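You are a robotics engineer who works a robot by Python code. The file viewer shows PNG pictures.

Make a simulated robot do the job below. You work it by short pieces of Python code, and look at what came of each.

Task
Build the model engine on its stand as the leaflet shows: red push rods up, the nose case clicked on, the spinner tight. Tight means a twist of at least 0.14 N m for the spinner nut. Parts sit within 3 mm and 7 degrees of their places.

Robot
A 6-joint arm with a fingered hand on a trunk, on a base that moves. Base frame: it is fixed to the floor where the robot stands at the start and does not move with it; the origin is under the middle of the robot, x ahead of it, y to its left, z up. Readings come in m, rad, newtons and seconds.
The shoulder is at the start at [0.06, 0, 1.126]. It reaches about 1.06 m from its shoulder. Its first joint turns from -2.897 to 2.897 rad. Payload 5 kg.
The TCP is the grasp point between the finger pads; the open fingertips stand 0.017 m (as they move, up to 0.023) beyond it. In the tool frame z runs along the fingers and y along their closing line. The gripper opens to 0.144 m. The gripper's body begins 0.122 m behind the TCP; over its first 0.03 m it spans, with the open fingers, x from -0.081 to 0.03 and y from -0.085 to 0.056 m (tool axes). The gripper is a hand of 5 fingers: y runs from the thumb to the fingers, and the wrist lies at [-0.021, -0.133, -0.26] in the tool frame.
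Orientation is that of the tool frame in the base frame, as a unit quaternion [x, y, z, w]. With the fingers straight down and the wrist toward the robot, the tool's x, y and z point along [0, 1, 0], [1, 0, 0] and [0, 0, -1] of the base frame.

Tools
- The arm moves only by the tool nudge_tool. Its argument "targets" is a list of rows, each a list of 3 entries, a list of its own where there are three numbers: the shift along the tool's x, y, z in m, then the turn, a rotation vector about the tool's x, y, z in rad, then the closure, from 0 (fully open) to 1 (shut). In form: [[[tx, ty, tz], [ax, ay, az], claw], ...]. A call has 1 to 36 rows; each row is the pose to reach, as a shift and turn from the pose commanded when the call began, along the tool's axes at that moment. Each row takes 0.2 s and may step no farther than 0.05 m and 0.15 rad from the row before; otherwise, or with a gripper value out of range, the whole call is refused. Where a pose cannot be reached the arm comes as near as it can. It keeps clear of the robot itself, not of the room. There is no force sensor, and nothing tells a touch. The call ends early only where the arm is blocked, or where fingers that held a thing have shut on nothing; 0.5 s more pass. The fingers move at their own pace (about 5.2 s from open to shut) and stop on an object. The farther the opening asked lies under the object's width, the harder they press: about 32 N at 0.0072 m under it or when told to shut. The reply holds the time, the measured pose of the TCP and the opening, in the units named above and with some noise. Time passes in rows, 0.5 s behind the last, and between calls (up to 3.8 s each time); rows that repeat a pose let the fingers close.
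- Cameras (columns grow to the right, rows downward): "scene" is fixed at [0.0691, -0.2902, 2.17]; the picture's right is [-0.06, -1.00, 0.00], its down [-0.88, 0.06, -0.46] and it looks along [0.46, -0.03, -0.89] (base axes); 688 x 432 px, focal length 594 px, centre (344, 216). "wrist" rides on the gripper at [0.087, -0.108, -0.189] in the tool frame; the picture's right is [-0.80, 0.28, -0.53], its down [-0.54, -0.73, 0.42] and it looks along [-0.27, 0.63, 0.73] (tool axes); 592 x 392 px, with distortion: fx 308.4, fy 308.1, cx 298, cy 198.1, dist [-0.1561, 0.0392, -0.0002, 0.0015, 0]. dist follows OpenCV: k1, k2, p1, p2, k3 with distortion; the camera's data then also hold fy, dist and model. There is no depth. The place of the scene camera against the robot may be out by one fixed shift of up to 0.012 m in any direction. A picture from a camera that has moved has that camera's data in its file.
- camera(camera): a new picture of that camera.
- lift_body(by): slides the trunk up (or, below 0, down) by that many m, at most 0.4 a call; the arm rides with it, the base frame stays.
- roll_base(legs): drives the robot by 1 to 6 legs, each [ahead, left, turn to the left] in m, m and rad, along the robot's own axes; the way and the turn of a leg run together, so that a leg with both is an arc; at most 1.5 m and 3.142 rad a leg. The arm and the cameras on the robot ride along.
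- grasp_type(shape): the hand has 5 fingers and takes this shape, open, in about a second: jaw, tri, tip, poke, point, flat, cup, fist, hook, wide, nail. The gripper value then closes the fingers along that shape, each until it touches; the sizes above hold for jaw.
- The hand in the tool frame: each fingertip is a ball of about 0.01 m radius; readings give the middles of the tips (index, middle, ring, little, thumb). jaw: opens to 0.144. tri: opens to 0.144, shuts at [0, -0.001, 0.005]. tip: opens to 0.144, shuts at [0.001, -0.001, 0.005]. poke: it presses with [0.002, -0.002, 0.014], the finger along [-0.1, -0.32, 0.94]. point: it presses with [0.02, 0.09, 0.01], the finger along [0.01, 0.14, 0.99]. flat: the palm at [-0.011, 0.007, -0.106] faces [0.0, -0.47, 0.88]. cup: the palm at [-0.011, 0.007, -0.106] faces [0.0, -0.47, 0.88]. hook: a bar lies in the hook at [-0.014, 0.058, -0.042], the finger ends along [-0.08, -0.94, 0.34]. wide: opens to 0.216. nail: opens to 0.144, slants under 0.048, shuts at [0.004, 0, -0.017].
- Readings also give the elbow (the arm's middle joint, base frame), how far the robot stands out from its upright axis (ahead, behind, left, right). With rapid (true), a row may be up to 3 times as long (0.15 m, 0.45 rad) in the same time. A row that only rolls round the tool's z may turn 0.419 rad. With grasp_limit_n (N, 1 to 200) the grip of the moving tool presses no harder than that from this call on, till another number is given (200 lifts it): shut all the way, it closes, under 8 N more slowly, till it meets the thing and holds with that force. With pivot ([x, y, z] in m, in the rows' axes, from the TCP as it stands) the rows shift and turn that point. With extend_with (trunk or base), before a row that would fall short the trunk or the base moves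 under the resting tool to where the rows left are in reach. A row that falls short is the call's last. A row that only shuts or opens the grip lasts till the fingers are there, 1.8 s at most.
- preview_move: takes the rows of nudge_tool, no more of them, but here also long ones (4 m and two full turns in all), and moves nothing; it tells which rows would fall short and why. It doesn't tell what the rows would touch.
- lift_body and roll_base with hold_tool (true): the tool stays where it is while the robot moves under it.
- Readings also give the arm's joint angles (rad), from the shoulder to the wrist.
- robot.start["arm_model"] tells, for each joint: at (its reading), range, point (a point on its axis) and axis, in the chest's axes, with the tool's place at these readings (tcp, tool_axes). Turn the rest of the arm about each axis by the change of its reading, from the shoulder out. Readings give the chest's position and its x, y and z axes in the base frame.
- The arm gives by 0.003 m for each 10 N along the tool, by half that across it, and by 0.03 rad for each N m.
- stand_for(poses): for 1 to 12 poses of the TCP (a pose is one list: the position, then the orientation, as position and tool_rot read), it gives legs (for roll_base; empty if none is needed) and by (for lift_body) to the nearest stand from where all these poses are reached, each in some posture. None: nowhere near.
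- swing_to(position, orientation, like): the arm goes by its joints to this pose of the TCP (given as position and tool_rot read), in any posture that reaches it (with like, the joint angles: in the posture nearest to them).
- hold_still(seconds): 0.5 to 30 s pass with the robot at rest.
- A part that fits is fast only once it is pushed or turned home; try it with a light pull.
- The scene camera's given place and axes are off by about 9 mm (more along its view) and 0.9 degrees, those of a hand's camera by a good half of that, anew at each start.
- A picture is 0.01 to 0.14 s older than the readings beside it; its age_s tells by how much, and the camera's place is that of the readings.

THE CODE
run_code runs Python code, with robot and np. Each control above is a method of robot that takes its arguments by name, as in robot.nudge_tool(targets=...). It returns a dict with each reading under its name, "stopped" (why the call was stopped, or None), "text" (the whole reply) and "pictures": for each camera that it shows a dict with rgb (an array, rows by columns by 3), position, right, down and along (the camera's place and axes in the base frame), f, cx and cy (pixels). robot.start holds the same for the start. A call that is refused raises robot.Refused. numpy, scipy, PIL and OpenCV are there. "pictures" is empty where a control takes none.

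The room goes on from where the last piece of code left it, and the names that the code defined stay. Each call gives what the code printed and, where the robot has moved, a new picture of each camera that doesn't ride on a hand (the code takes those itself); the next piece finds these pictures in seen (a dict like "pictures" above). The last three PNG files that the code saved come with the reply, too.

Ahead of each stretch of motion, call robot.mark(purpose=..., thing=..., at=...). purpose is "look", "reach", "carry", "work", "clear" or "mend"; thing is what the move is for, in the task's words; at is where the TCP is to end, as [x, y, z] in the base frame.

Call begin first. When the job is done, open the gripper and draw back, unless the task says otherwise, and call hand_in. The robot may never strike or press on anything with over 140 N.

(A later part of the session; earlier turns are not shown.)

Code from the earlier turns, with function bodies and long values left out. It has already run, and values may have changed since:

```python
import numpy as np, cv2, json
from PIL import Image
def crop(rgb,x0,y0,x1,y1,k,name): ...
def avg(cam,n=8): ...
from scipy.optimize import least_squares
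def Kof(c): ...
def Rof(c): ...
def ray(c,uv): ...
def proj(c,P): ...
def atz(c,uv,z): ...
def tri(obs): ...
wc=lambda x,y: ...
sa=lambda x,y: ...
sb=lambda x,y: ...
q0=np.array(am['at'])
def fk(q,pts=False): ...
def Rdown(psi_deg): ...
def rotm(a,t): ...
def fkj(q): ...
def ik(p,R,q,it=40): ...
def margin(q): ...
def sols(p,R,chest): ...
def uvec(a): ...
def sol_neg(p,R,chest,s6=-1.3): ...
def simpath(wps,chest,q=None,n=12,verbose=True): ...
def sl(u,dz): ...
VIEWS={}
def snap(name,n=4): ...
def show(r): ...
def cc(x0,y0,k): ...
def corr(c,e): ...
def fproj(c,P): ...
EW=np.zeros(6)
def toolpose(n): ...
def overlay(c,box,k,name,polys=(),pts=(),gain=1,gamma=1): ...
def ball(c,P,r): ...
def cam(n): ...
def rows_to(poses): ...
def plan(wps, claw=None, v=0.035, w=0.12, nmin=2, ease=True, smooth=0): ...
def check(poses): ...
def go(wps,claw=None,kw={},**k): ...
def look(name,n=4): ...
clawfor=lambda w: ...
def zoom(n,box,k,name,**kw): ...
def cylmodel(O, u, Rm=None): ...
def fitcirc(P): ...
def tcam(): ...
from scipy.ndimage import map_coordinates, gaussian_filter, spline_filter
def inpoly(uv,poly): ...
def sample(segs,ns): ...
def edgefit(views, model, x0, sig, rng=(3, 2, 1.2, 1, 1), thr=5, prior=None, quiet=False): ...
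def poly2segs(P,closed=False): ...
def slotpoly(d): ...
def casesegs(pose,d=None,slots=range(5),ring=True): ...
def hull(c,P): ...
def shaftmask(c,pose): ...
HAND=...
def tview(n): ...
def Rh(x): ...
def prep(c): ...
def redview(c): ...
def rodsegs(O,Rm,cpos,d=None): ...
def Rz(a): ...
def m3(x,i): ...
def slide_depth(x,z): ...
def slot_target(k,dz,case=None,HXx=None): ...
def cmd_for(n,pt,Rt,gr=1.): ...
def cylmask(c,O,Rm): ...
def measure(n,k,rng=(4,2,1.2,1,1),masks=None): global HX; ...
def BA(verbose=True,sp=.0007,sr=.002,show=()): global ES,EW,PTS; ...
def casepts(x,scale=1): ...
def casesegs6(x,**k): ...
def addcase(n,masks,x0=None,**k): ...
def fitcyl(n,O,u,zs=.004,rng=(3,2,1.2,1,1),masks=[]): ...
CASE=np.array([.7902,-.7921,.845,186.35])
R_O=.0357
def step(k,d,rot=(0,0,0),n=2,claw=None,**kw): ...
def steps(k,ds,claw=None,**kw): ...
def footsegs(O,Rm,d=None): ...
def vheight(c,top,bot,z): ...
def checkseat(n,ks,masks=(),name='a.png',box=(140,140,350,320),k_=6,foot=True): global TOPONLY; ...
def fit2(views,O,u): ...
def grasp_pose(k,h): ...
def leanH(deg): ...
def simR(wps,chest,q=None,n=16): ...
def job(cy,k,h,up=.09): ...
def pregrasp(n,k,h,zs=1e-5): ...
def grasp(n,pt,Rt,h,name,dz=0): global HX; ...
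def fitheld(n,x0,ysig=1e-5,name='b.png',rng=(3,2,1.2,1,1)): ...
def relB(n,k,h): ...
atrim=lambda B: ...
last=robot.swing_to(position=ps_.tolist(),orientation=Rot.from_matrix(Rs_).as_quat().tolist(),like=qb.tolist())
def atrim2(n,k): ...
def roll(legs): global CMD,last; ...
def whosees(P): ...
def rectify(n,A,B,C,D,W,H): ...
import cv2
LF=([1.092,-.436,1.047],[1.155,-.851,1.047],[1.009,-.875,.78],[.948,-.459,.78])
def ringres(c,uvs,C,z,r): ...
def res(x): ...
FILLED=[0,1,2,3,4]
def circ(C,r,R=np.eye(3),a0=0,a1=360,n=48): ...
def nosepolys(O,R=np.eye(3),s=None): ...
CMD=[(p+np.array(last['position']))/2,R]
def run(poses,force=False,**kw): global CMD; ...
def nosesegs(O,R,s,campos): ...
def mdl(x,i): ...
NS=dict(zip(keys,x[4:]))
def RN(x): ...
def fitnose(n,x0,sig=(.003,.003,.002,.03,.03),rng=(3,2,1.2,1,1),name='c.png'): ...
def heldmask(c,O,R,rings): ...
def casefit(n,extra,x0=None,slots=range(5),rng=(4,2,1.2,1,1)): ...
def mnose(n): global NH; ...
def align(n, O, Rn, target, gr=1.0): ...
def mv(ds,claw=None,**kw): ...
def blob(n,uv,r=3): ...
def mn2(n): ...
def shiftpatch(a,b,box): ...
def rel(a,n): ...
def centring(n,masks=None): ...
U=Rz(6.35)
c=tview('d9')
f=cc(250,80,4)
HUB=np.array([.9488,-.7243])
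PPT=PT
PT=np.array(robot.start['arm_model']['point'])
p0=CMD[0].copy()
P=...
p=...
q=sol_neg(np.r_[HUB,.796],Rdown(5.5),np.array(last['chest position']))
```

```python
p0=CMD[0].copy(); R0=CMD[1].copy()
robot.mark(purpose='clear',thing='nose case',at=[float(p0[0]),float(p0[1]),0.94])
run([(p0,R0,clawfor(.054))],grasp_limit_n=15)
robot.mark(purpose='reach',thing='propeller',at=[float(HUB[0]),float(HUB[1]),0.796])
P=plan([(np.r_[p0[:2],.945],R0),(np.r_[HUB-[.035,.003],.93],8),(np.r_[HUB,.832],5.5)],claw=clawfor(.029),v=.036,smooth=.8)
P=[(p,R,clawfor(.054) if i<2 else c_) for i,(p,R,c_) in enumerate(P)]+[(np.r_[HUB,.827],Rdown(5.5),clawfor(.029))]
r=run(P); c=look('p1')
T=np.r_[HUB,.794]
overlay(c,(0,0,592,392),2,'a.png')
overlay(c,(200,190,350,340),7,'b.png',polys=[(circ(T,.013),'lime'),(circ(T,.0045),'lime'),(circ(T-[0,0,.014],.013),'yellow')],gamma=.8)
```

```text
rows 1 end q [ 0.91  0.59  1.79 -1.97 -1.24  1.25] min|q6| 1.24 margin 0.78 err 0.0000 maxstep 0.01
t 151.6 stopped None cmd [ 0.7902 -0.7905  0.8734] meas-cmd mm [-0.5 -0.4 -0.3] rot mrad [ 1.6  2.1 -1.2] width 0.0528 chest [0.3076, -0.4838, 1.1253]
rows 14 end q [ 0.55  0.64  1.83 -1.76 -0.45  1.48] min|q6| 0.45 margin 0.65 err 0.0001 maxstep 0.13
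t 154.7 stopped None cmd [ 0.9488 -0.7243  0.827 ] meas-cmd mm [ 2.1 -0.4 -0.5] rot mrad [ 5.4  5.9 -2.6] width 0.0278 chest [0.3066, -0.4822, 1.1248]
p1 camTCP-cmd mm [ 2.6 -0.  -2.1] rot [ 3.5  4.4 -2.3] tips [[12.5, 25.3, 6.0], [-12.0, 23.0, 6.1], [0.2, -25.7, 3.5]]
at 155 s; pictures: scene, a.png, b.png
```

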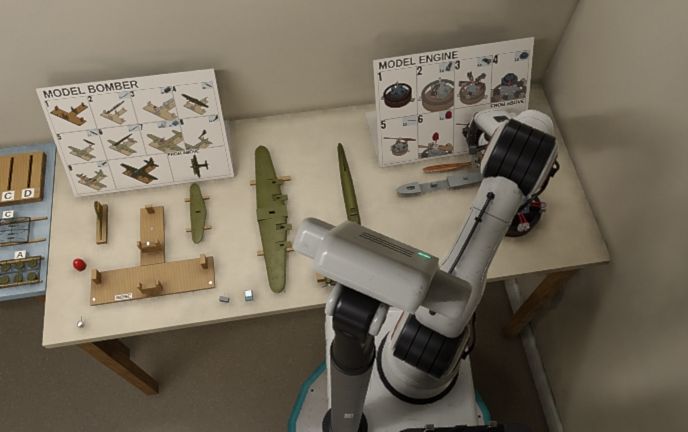

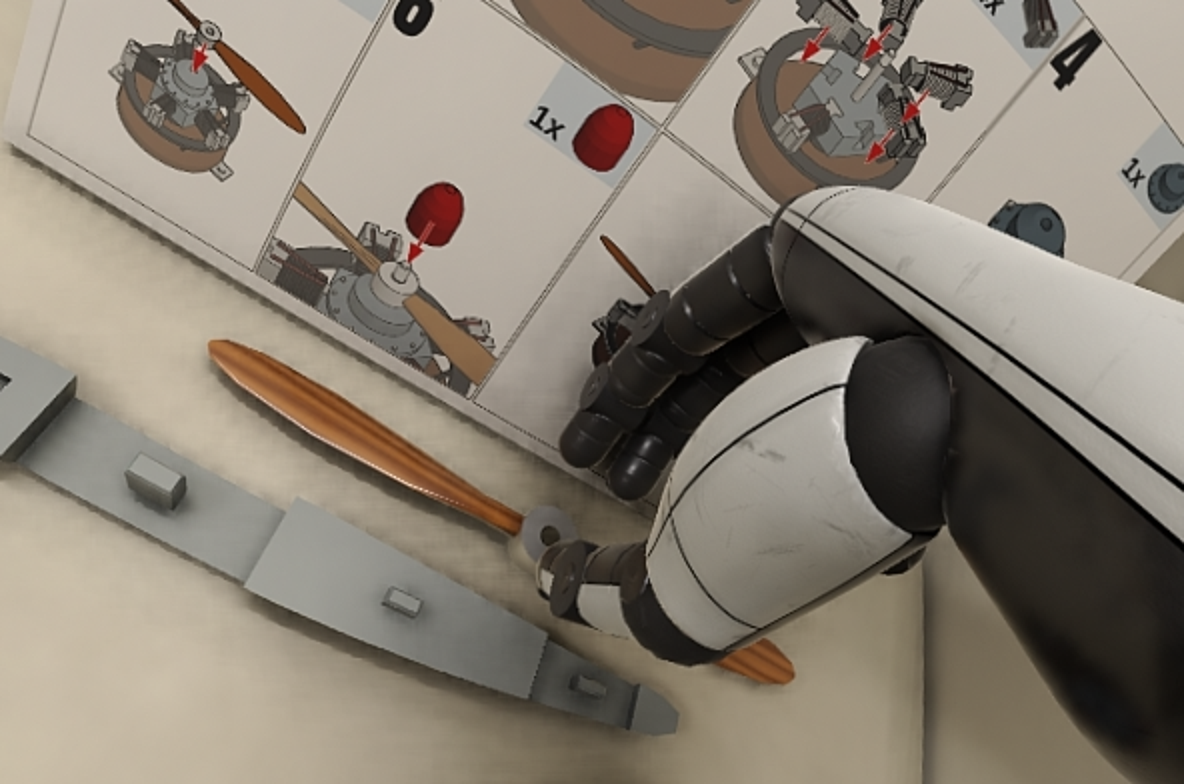

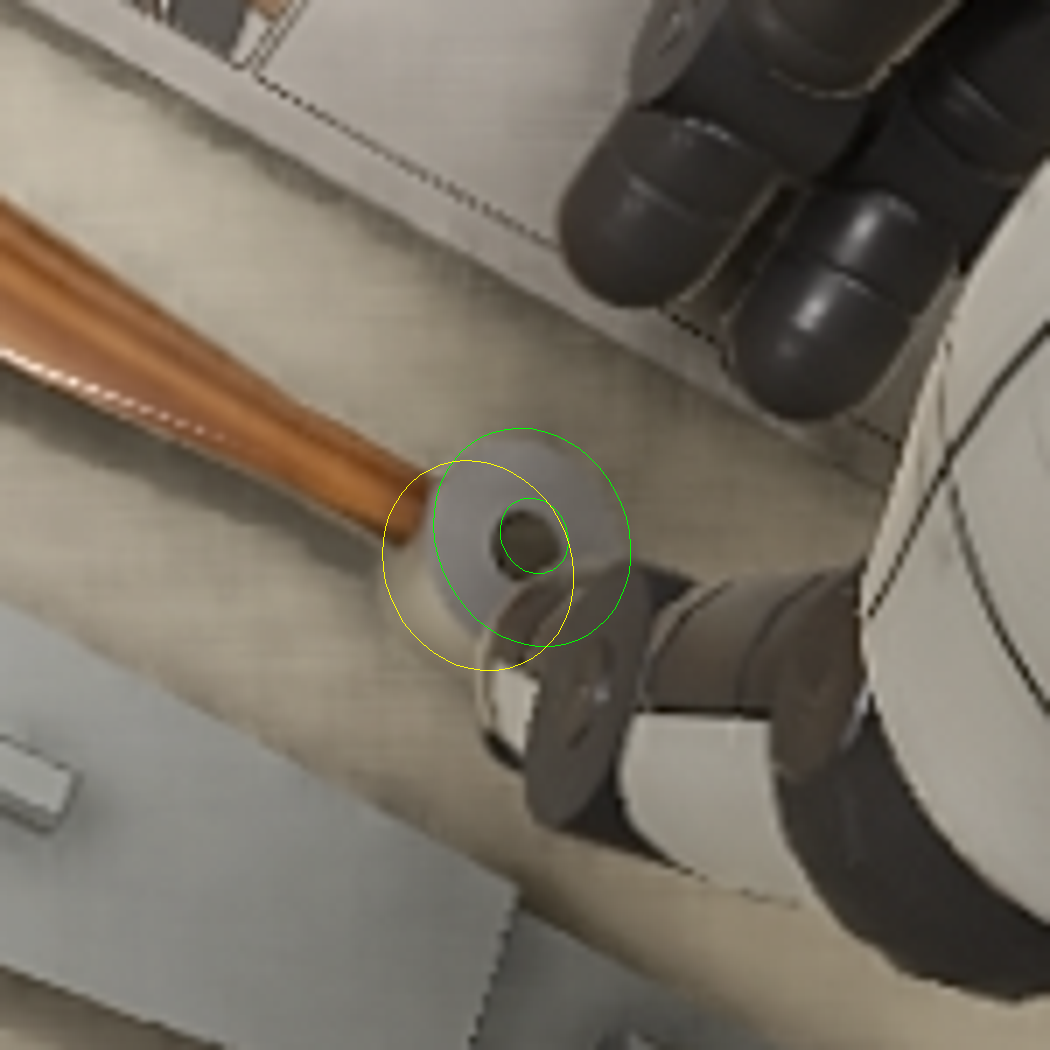

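```python
c=cam('p1'); f=cc(200,190,7)
h=atz(c,f(526,546),.794); tl=atz(c,(207.5/2,345/2),.787); tr=atz(c,(794/2,677/2),.787); d=tl-tr; ang=np.degrees(np.arctan2(d[1],d[0])); print(h,tl,tr,(tl+tr)/2,ang,np.linalg.norm(d))
HUB=h[:2]; print('hull',np.round(U.T@(atz(c,f(520,888),.797)-h)*1e3,1),'leaf',np.round(U.T@(atz(c,f(700,392),.783)-h)*1e3,1))
Rt=Rdown(ang-90); pt=np.r_[HUB,.7968]-Rt@[.0002,-.0006,0]
pc,Rc=cmd_for('p1',pt,Rt); pc[2]=.7965; print(pc,pt)
w_=clawfor(.029)
run([(pc+[0,0,.022],Rc,w_),(pc+[0,0,.014],Rc,w_),(pc+[0,0,.008],Rc,w_),(pc+[0,0,.004],Rc,w_),(pc+[0,0,.0015],Rc,w_),(pc,Rc,w_)])
c=look('p2'); print(np.round((toolpose('p2')[0]-pt)*1e3,1)); T=np.r_[HUB,.794]
overlay(c,(200,190,350,340),7,'b.png',polys=[(circ(T,.013),'lime'),(circ(T,.0045),'lime'),(circ(T-[0,0,.014],.013),'yellow')],gamma=.8)
```

```text
[ 0.9471 -0.7239  0.794 ] [ 0.9284 -0.5761  0.787 ] [ 0.9635 -0.8748  0.787 ] [ 0.946  -0.7254  0.787 ] 96.688704527079 0.30076731968115483
hull [-37.2 -12.    3. ] leaf [ 37.3 -19.5 -11. ]
[ 0.9451 -0.724   0.7965] [ 0.9477 -0.7241  0.7968]
rows 6 end q [ 0.56  0.7   1.83 -1.64 -0.46  1.31] min|q6| 0.46 margin 0.73 err 0.0001 maxstep 0.10
t 156.4 stopped None cmd [ 0.9451 -0.724   0.7965] meas-cmd mm [ 0.9 -2.1  0.6] rot mrad [-2.   1.3 -4.3] width 0.0291 chest [0.3063, -0.4822, 1.1248]
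p2 camTCP-cmd mm [ 1.8 -1.2  0.5] rot [-0.5 -1.5 -4.3] tips [[12.5, 25.3, 6.0], [-12.0, 25.4, 4.6], [0.2, -25.7, 3.5]]
[-0.8 -1.1  0.2]
at 156 s; pictures: scene, b.png
```

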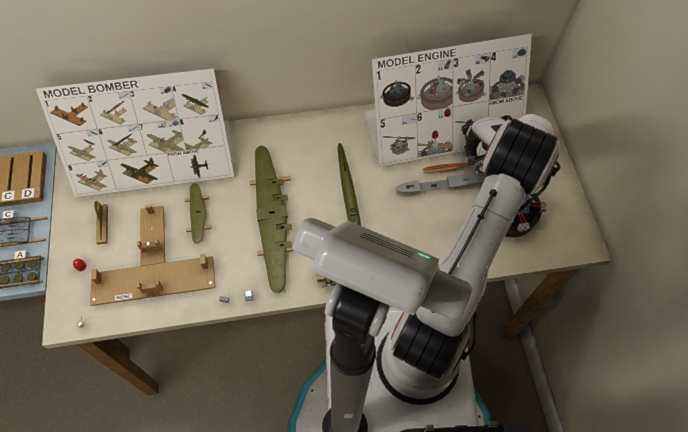

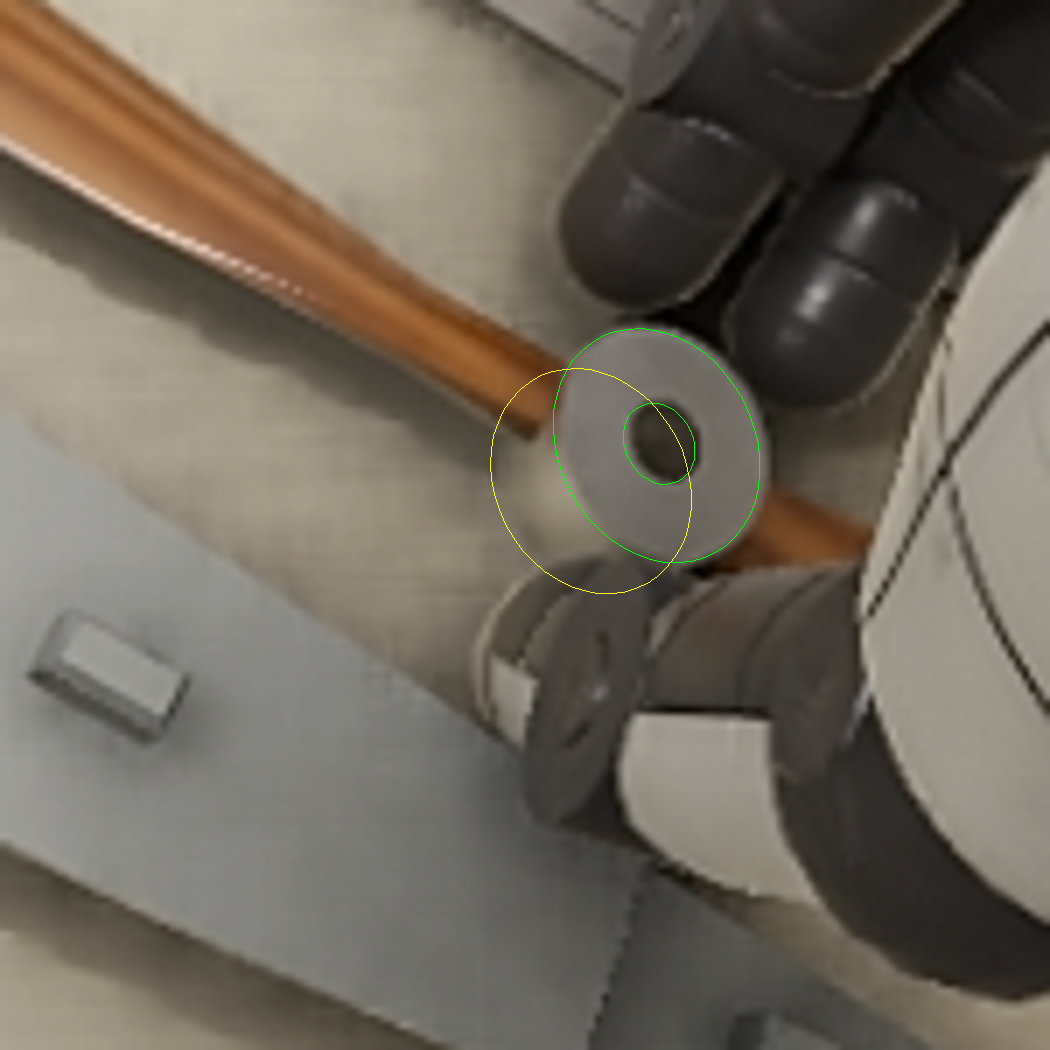

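```python
S3=avg('scene',6); VIEWS['S3']=S3
a=np.array(overlay(cam('S'),(350,20,570,210),4,None)); b=np.array(overlay(cam('S3'),(350,20,570,210),4,None)); Image.fromarray(np.hstack([a,b])).save('a.png')
overlay(cam('p2'),(0,0,592,392),2,'b.png',polys=[(list(np.linspace(LF[3],LF[2],20)),'lime'),(list(np.linspace(PPT['hullFL'],PPT['hullFR'],10)),'lime')])
overlay(cam('p1'),(0,0,592,392),2,'c.png',polys=[(list(np.linspace(LF[3],LF[2],20)),'lime'),(list(np.linspace(PPT['hullFL'],PPT['hullFR'],10)),'lime')])
```

```text
at 156 s; pictures: a.png, b.png, c.png
```

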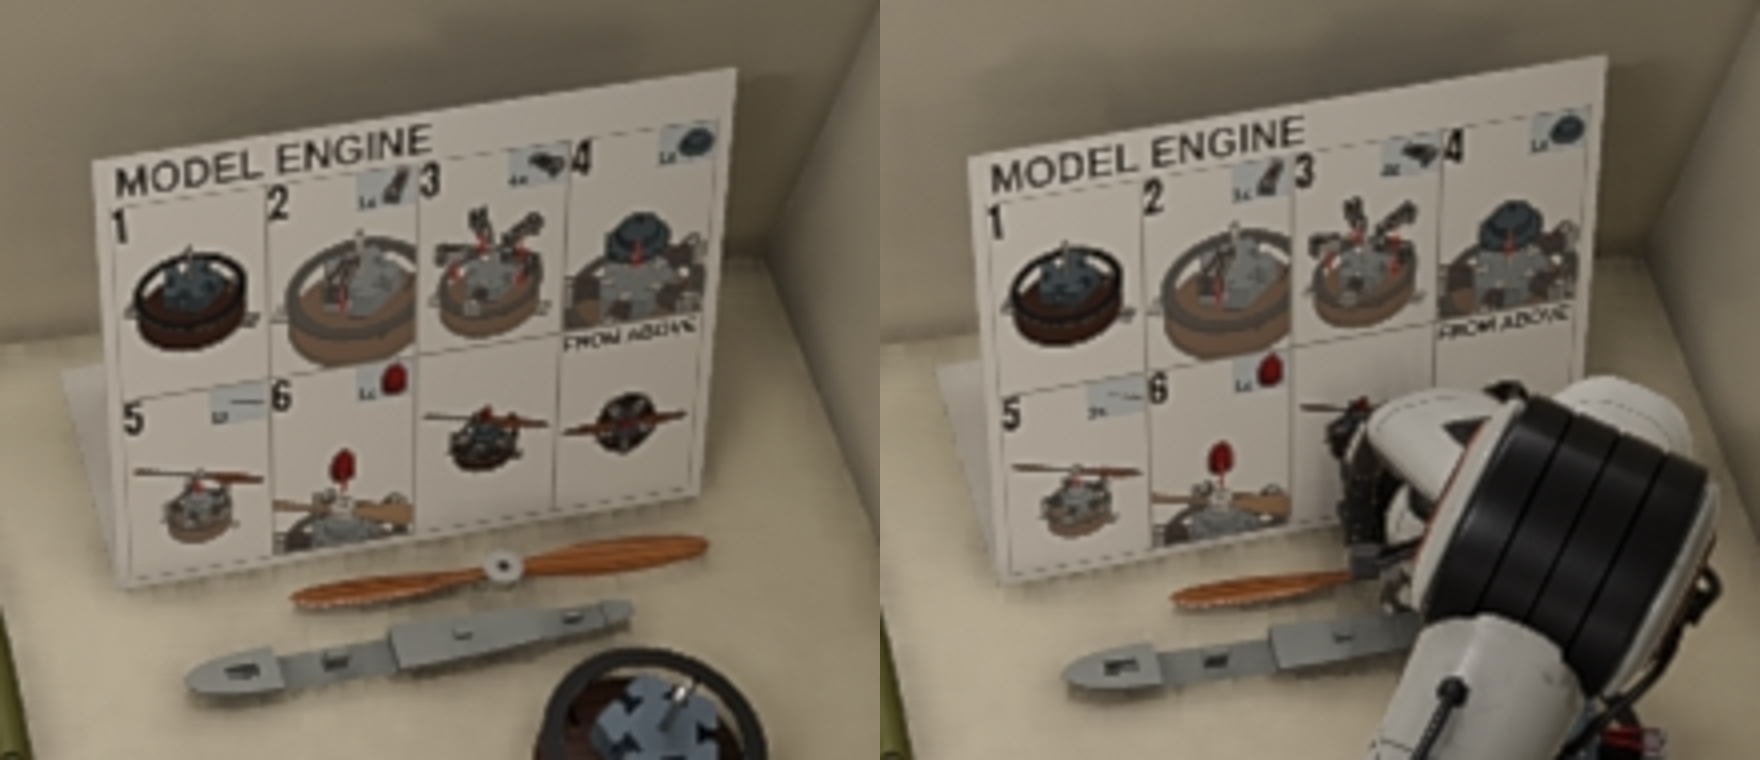

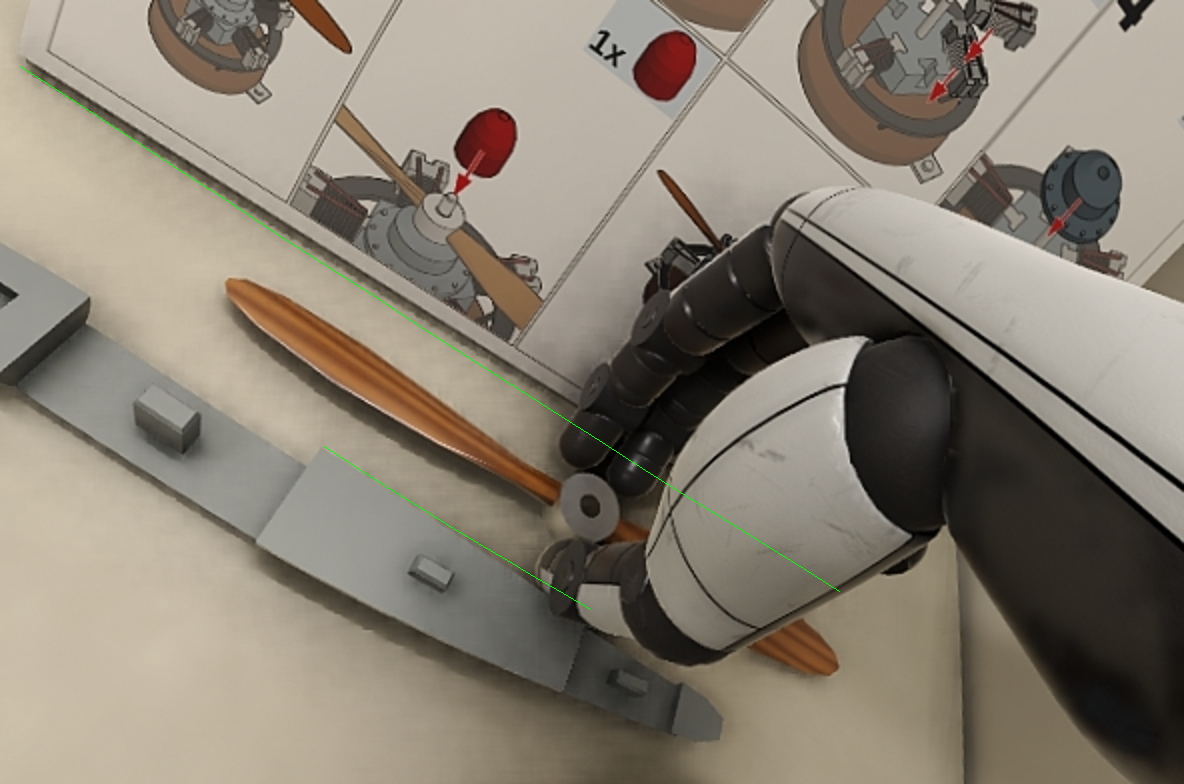

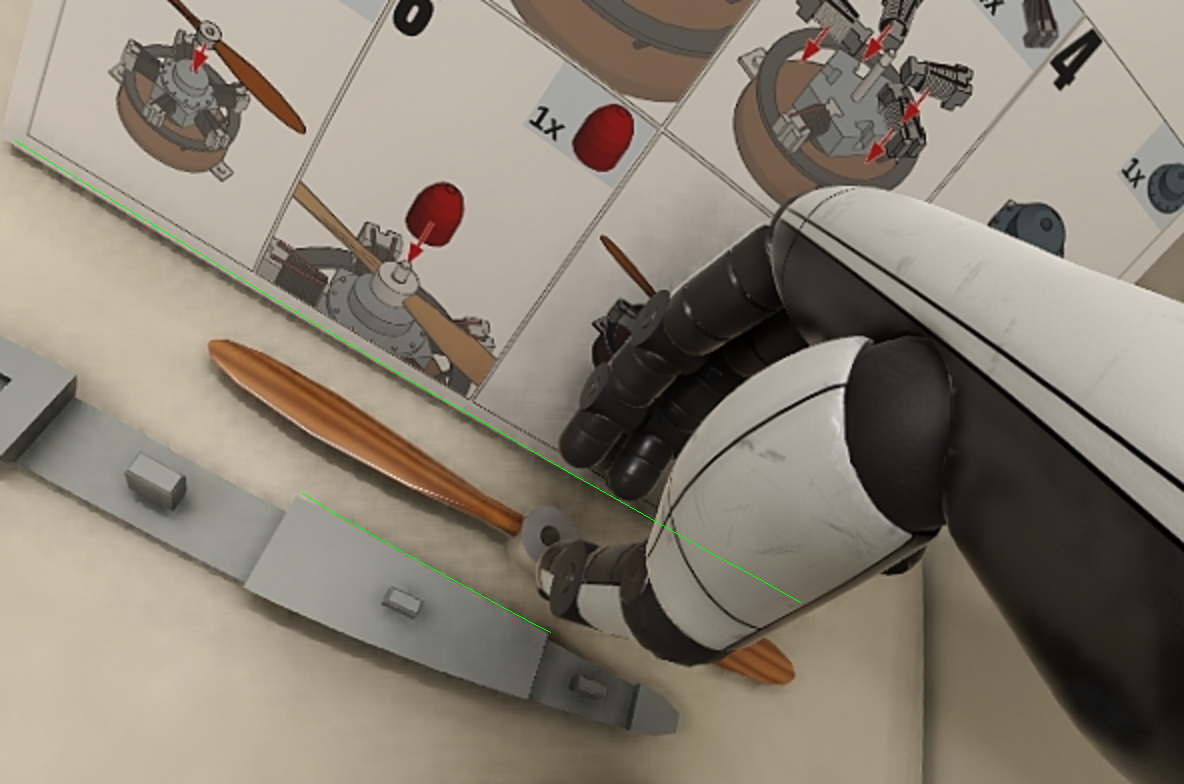

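```python
run([(CMD[0],CMD[1],1.0)],grasp_limit_n=15); c=look('p3')
overlay(c,(200,190,350,340),7,'b.png',polys=[(circ(T,.013),'lime'),(circ(T,.0045),'lime'),(circ(T-[0,0,.014],.013),'yellow')],gamma=.8)
overlay(c,(0,0,592,392),2,'a.png')
```

```text
rows 1 end q [ 0.56  0.7   1.83 -1.64 -0.46  1.31] min|q6| 0.45 margin 0.74 err 0.0000 maxstep 0.01
t 157.9 stopped None cmd [ 0.9451 -0.724   0.7965] meas-cmd mm [-0.2  0.   0.5] rot mrad [-2.2  4.2 -3. ] width 0.0121 chest [0.3061, -0.4821, 1.1248]
p3 camTCP-cmd mm [1.2 0.3 1.1] rot [-2.6  3.9 -0.8] tips [[12.7, 14.8, 6.6], [-13.4, 16.5, 5.3], [-1.2, -22.1, 4.9]]
at 158 s; pictures: scene, b.png, a.png
```

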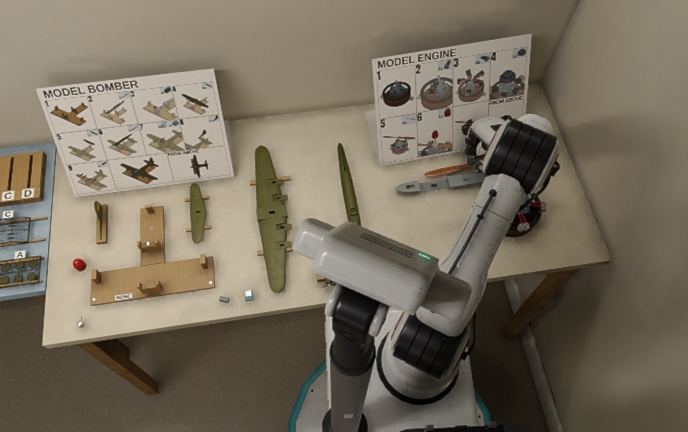

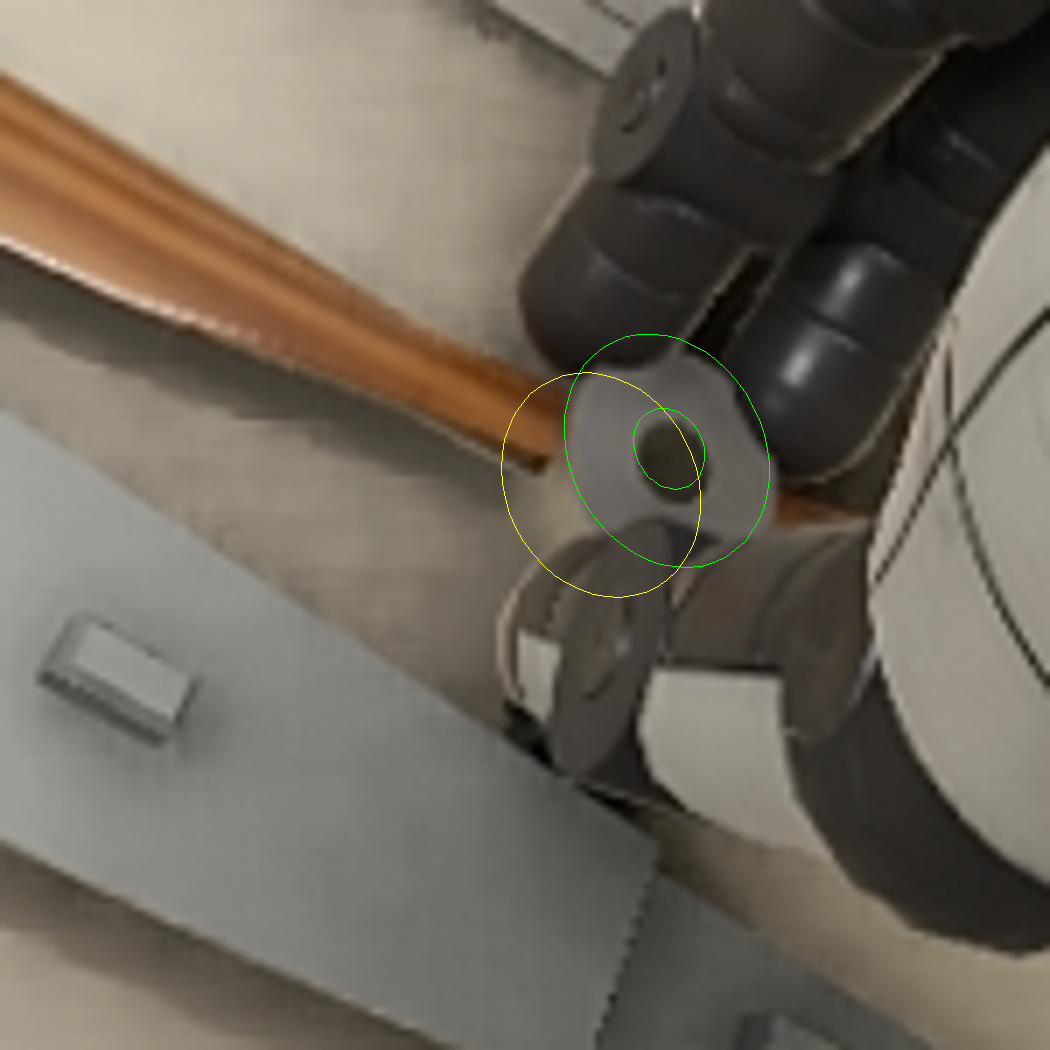

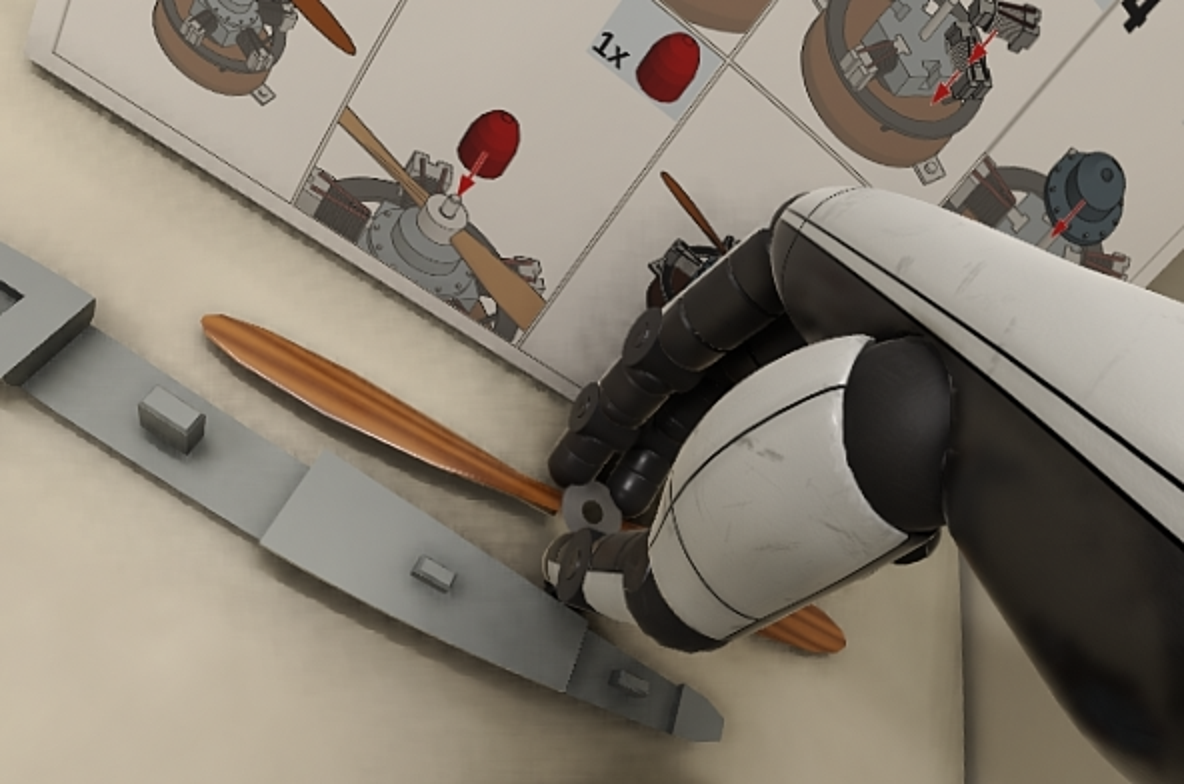

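```python
c=cam('p3'); f=cc(200,190,7); p,R=toolpose('p3')
h=atz(c,f(672,461),.794); tl=atz(c,(201/2,320/2),.787); tr=atz(c,(845/2,645/2),.787); d=tl-tr; ang=np.degrees(np.arctan2(d[1],d[0])); psi=np.degrees(np.arctan2(R[1,1],R[0,1])); print(ang,psi,R.T@(h-p))
PH=R.T@(np.r_[h[:2],.78]-p)
SH=np.array([.7885,-.7932])
Rt=Rdown(psi+96.35-ang); pt=np.r_[SH,.900+.014]-Rt@PH; print(pt)
p0=CMD[0].copy()
P=plan([(p0+[-.003,0,.03],CMD[1]),(p0+[-.025,0,.15],CMD[1]),(pt+[.01,0,.028],Rt),(pt+[0,0,.006],Rt)],v=.028,smooth=.8)+[(pt+[0,0,.002],Rt,1.),(pt,Rt,1.)]
P=[(p0+[0,0,.003],CMD[1],1.)]+P
for p_,R_,c_ in P: print(np.round(p_,3),end=' ')
check(P)
```

```text
102.33047327014653 6.7718033908817965 [-0.0011 -0.0003  0.0036]
[ 0.7888 -0.7922  0.9316]
[ 0.945 -0.724  0.8  ] [ 0.944 -0.724  0.805] [ 0.942 -0.724  0.823] [ 0.938 -0.724  0.849] [ 0.933 -0.724  0.875] [ 0.928 -0.724  0.901] [ 0.924 -0.724  0.926] [ 0.912 -0.729  0.944] [ 0.892 -0.74   0.95 ] [ 0.869 -0.752  0.952] [ 0.847 -0.765  0.954] [ 0.824 -0.778  0.957] [ 0.804 -0.788  0.954] [ 0.792 -0.792  0.945] [ 0.789 -0.792  0.938] [ 0.789 -0.792  0.934] [ 0.789 -0.792  0.932] rows 17 end q [ 0.86  0.25  2.11 -1.95 -0.66  1.61] min|q6| 0.45 margin 0.45 err 0.0001 maxstep 0.10
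at 158 s; pictures: none, as the robot has not moved
```

```python
robot.mark(purpose='carry',thing='propeller',at=[float(pt[0]),float(pt[1]),0.8906])
run(P); c=look('p4')
overlay(c,(0,0,592,392),2,'a.png')
overlay(c,(200,190,350,340),7,'b.png',gamma=.8)
```

```text
rows 17 end q [ 0.86  0.25  2.11 -1.95 -0.66  1.61] min|q6| 0.45 margin 0.45 err 0.0001 maxstep 0.10
t 161.8 stopped None cmd [ 0.7888 -0.7922  0.9316] meas-cmd mm [ 0.5  0.7 -1.2] rot mrad [4.2 1.4 3.2] width 0.0124 chest [0.3064, -0.4831, 1.1243]
p4 camTCP-cmd mm [ 1.6  0.4 -0.2] rot [3.1 0.4 3.7] tips [[12.6, 14.8, 7.0], [-13.2, 17.5, 4.7], [-1.5, -20.9, 4.4]]
at 162 s; pictures: scene, a.png, b.png
```

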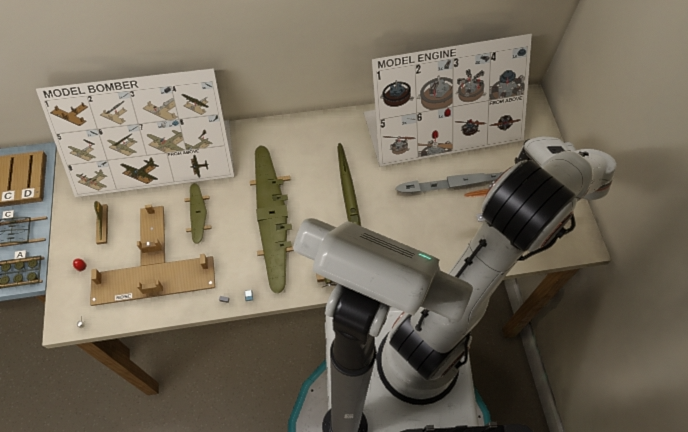

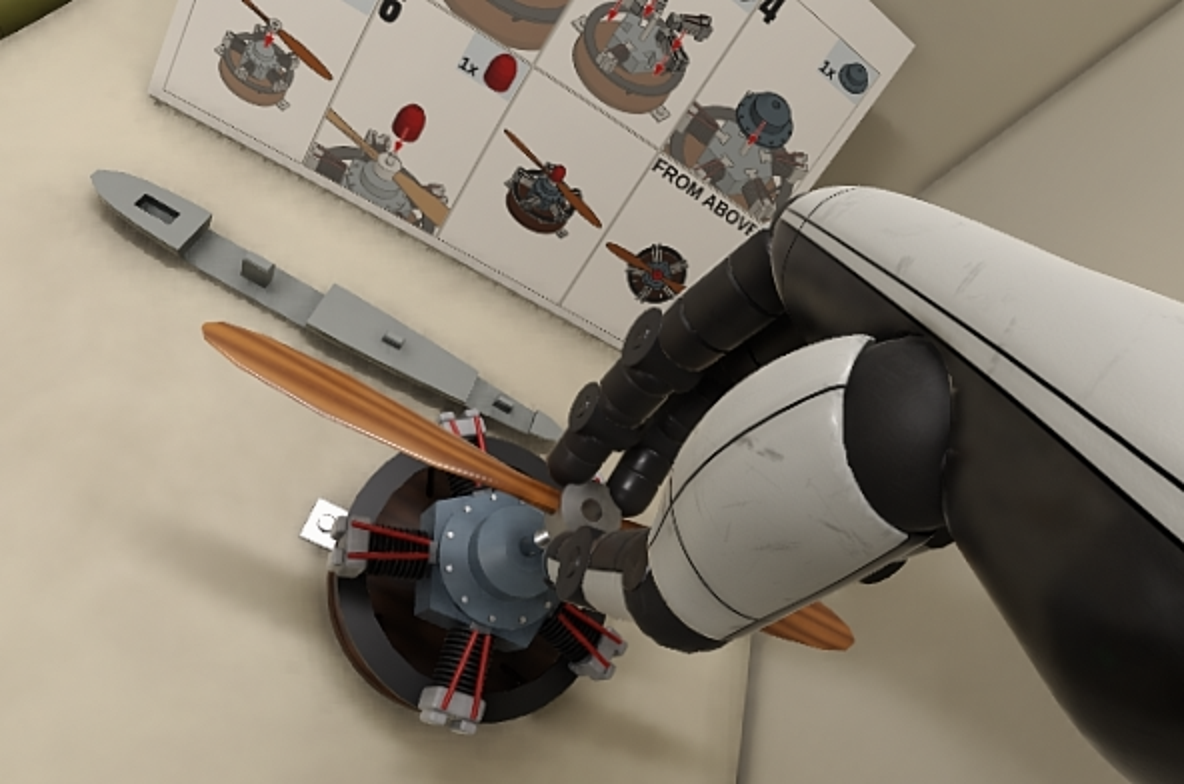

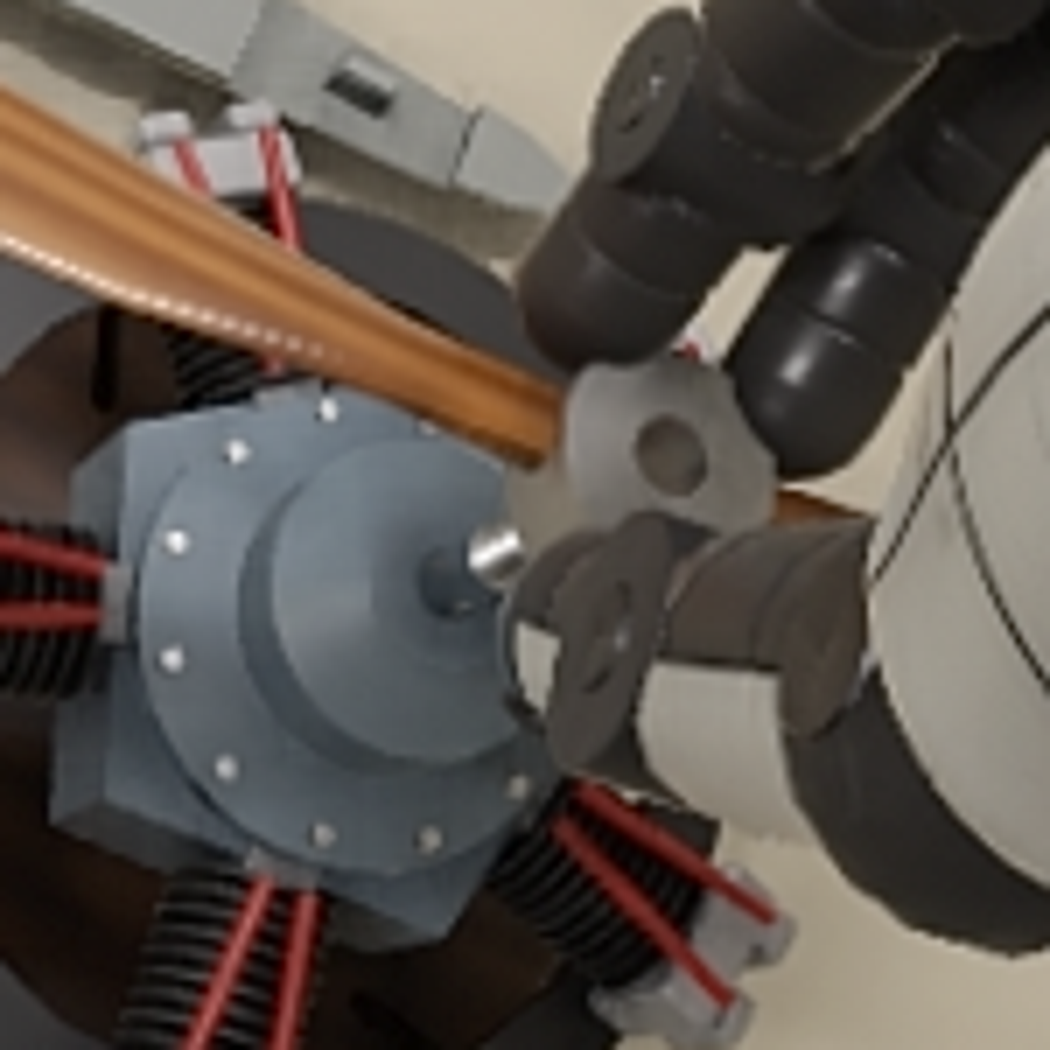

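```python
def tipof(n,box,dirv):
    x0,y0,x1,y1=box; im=cv2.resize(VIEWS[n]['rgb'][y0:y1,x0:x1].astype(np.float32),None,fx=8,fy=8,interpolation=cv2.INTER_CUBIC); s=(im[...,0]-im[...,2])/(im[...,0]+im[...,2]+1)
    yy,xx=np.nonzero(s>.3); q=np.c_[xx+.5,yy+.5]/8-.5+[x0,y0]; t=q@dirv; return q[t>t.max()-2].mean(0)
def holec(n,uv):
    c=tview(n); P0=atz(c,uv,.0033)
    x,sd=edgefit([(c,[])],lambda x,i:poly2segs(circ([x[0],x[1],.0033],x[2],n=10)),[P0[0],P0[1],.0046],[.001,.001,.0005],thr=2,rng=(1.5,1,1),quiet=True); return np.r_[x[:2],.0033],x[2]
def propose(n,uv,L=None):
    c=tview(n); H,r=holec(n,uv); a=tipof(n,(90,125,150,190),np.array([-.88,-.47])); b=tipof(n,(395,300,445,350),np.array([.88,.47]))
    def rr(z):
        dv=np.array([np.cos(z[0])*np.cos(z[1]),np.sin(z[0])*np.cos(z[1]),np.sin(z[1])]); ax=np.array([-np.sin(z[1]),z[3],np.cos(z[1])]); M=H+.007*ax; l=z[2] if L is None else L
        return np.r_[fproj(c,M+l*dv)[0]-a,fproj(c,M-l*dv)[0]-b,z[3]]
    so=least_squares(rr,[0.05,0.01,.149,0.001]); print(n,'hole',np.round(H*1e3,2),round(r*1e3,2),'yaw,pitch deg',np.round(np.degrees(so.x[:2]),2),'L',round(so.x[2],4),'roll',round(np.degrees(so.x[3]),1),np.round(so.fun,2)); return H,so.x
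f=cc(200,190,7)
propose('p2',f(666,442)); propose('p3',f(672,461)); H4,z4=propose('p4',f(672,456))
def bladew(n,u):
    im=VIEWS[n]['rgb'].astype(float); s=(im[...,0]-im[...,2])/(im[...,0]+im[...,2]+1); yy=np.arange(160,262,.1); v=map_coordinates(s,[yy,0*yy+u],order=1); k=yy[v>.3]; return round(k.max()-k.min(),1)
for n in ('p3','p4'): print(n,[bladew(n,u) for u in (125,140,155,170)])
HMASK=[[f(*p) for p in [(490,470),(490,700),(540,790),(760,860),(1050,1000),(1050,0),(640,0),(510,280),(520,370)]],[(95,160),(120,155),(200,190),(285,238),(280,260),(200,228),(150,205),(100,175)]]
def engfit(n,masks,x0=None,rng=(3,2,1.2,1,1)):
    c=corr(VIEWS[n],EW); x0=np.r_[SH,CASE[2:]] if x0 is None else x0
    ms=[HAND,shaftmask(c,x0+[0,0,.028,0])]+[cylmask(c,x0[:3]+Rz(CASE[3]+72*j)@[R_O,0,0],Rz(CASE[3]+72*j)) for j in FILLED]+masks
    nm=heldmask(c,x0[:3],np.eye(3),[(0,.0355),(.005,.0355),(.022,.023),(.028,.012)])
    def m(x,i):
        if i==0: return casesegs(x,slots=[])
        O=np.array(x[:3]); d=c['position']-O; a=np.degrees(np.arctan2(d[1],d[0])); s=NS; out=[]
        for z,r,a0,a1,k in [(s['H'],s['rt'],a-80,a+80,10),(s['ht'],s['rd'],a-75,a+75,18),(s['hb'],s['rd'],a-65,a+65,14),(s['hf'],s['rf'],a-70,a+70,20)]: out+=poly2segs(circ(O+[0,0,z],r,np.eye(3),a0,a1,k))
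        return out
    x,sd=edgefit([(c,ms+[nm]),(c,ms)],m,x0,[.003,.003,.001,.5],thr=2,rng=rng); print('case',np.round(x,4),np.round(sd[:3]*1e3,2)); VIEWS[n]['case']=x; VIEWS[n]['segs']=m(x,0)+m(x,1); return x
def mprop(n,H,z):
    x=engfit(n,HMASK); c=corr(VIEWS[n],EW); p,R=toolpose(n); ax=np.array([-np.sin(z[1]),0,np.cos(z[1])]); O=p+R@(H+.014*ax); up=-R@ax
    dv=R@[np.cos(z[0]),np.sin(z[0]),0]; print('hub bottom - case mm',np.round((O-x[:3])*1e3,2),'axis mrad',np.round(up[:2]*1e3,1),'blade dir',round(np.degrees(np.arctan2(dv[1],dv[0])),2))
    overlay(c,(170,190,350,370),6,'b.png',polys=[(s,'lime') for s in VIEWS[n]['segs']]+[(circ(O,.013),'yellow'),(circ(O+.014*up,.013),'yellow'),(circ(O,.0045),'yellow'),(circ(x[:3]+[0,0,.055],.003),'red'),(circ(x[:3]+[0,0,.042],.004),'red')],gamma=.8)
    return x,O,np.c_[up,up,up]
x,O,Rn=mprop('p4',H4,z4)
```

```text
p2 hole [0.58 1.23 3.3 ] 4.82 yaw,pitch deg [ 0.34 -0.29] L 0.1501 roll -7.0 [ 0.   -0.01  0.   -0.01 -0.12]
p3 hole [-1.24 -0.57  3.3 ] 4.92 yaw,pitch deg [-4.88  0.48] L 0.15 roll -7.9 [ 0.   -0.01  0.   -0.01 -0.14]
p4 hole [-0.65 -0.    3.3 ] 4.83 yaw,pitch deg [-4.81  2.46] L 0.1498 roll -10.4 [ 0.   -0.01  0.01 -0.01 -0.18]
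p3 [np.float64(20.1), np.float64(23.1), np.float64(24.8), np.float64(25.5)]
p4 [np.float64(18.6), np.float64(21.2), np.float64(22.8), np.float64(23.4)]
n 348 med px 0.18
case [  0.789   -0.7928   0.8468 186.2507] [0.05 0.04 0.16]
hub bottom - case mm [ 1.46 -0.17 67.28] axis mrad [-0.3 39.8] blade dir 95.81
at 162 s; pictures: b.png
```

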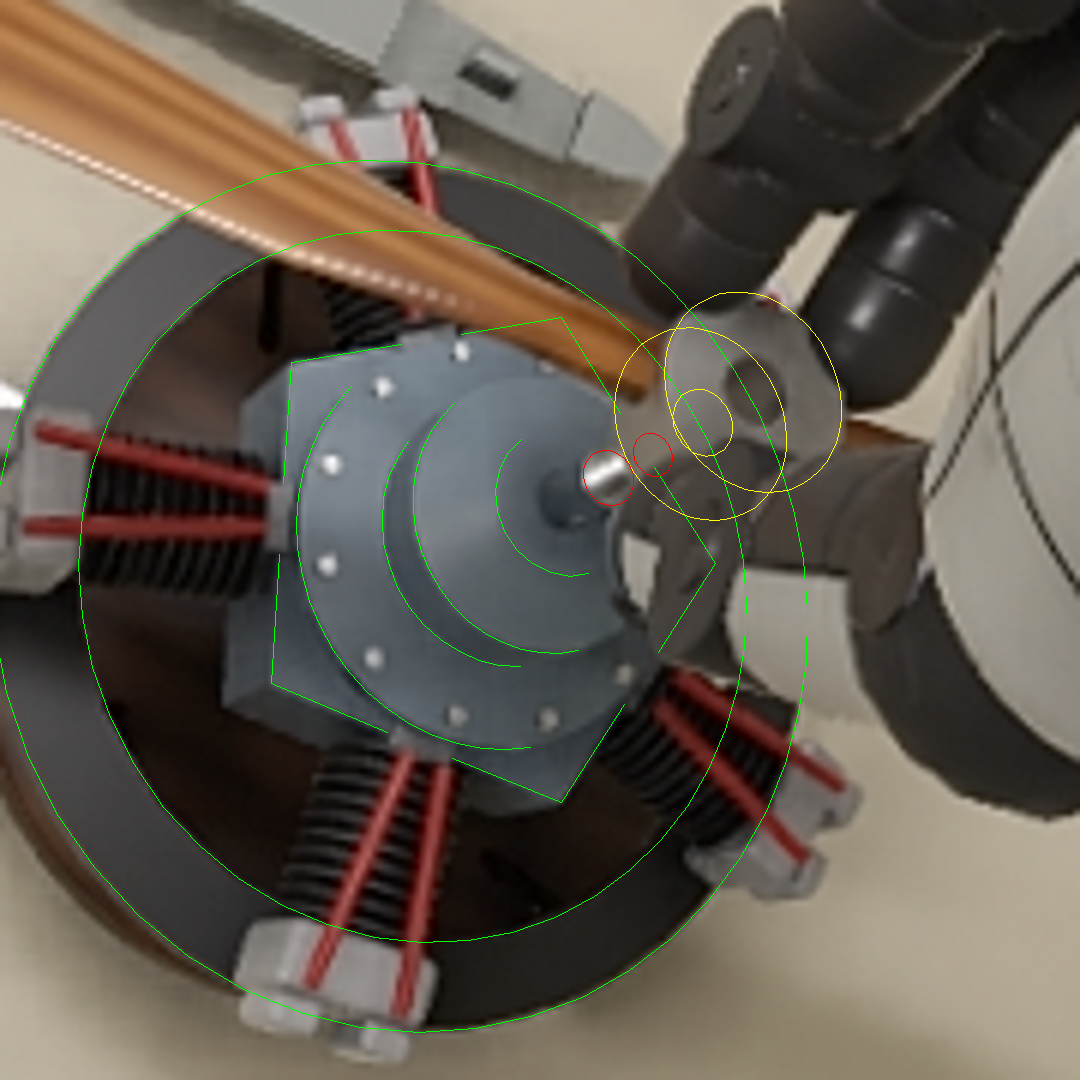

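```python
def mprop(n,H,z):
    x=engfit(n,HMASK); c=corr(VIEWS[n],EW); p,R=toolpose(n); ax=np.array([-np.sin(z[1]),z[3]+.127,np.cos(z[1])]); ax/=np.linalg.norm(ax); O=p+R@(H+.014*ax); up=-R@ax
    dv=R@[np.cos(z[0]),np.sin(z[0]),0]; print('hub bottom - case mm',np.round((O-x[:3])*1e3,2),'axis mrad',np.round(up[:2]*1e3,1),'blade dir',round(np.degrees(np.arctan2(dv[1],dv[0])),2))
    overlay(c,(170,190,350,370),6,'b.png',polys=[(s,'lime') for s in VIEWS[n]['segs']]+[(circ(O,.013),'yellow'),(circ(O+.014*up,.013),'yellow'),(circ(O,.0045),'yellow'),(circ(x[:3]+[0,0,.055],.003),'red')],gamma=.8)
    return x,O,np.c_[up,up,up]
x,O,Rn=mprop('p4',H4,z4)
pc,Rc=align('p4',O,Rn,x[:3]+[0,0,.0575],gr=.9); print(pc-CMD[0])
go([(pc,Rc)],nmin=4); look('p5'); H4,z4=propose('p5',f(672,456)); x,O,Rn=mprop('p5',H4,z4)
```

```text
n 348 med px 0.18
case [  0.789   -0.7928   0.8468 186.2507] [0.05 0.04 0.16]
hub bottom - case mm [ 0.71 -0.18 67.3 ] axis mrad [53.7 40.6] blade dir 95.81
[-0.0015 -0.0005 -0.0098]
rows 4 end q [ 0.89  0.28  2.13 -1.81 -0.71  1.49] min|q6| 0.67 margin 0.44 err 0.0000 maxstep 0.04
t 163.1 stopped None cmd [ 0.7873 -0.7926  0.9219] meas-cmd mm [-0.8  0.2 -1.3] rot mrad [-3.6 -0.8 -5.4] width 0.0124 chest [0.3064, -0.4831, 1.1243]
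p5 camTCP-cmd mm [ 0.2  0.1 -3.2] rot [-1.9 -2.7 -3.4] tips [[12.6, 14.8, 7.0], [-12.8, 15.7, 5.1], [-0.4, -21.4, 4.7]]
p5 hole [-0.37 -0.11  3.3 ] 4.92 yaw,pitch deg [-4.    2.61] L 0.1498 roll -9.4 [ 0.   -0.01  0.01 -0.01 -0.16]
n 358 med px 0.18
case [  0.7886  -0.7927   0.844  186.4537] [0.05 0.04 0.15]
hub bottom - case mm [-0.84 -0.31 57.4 ] axis mrad [-15.1  11.4] blade dir 94.65
at 163 s; pictures: scene, b.png
```

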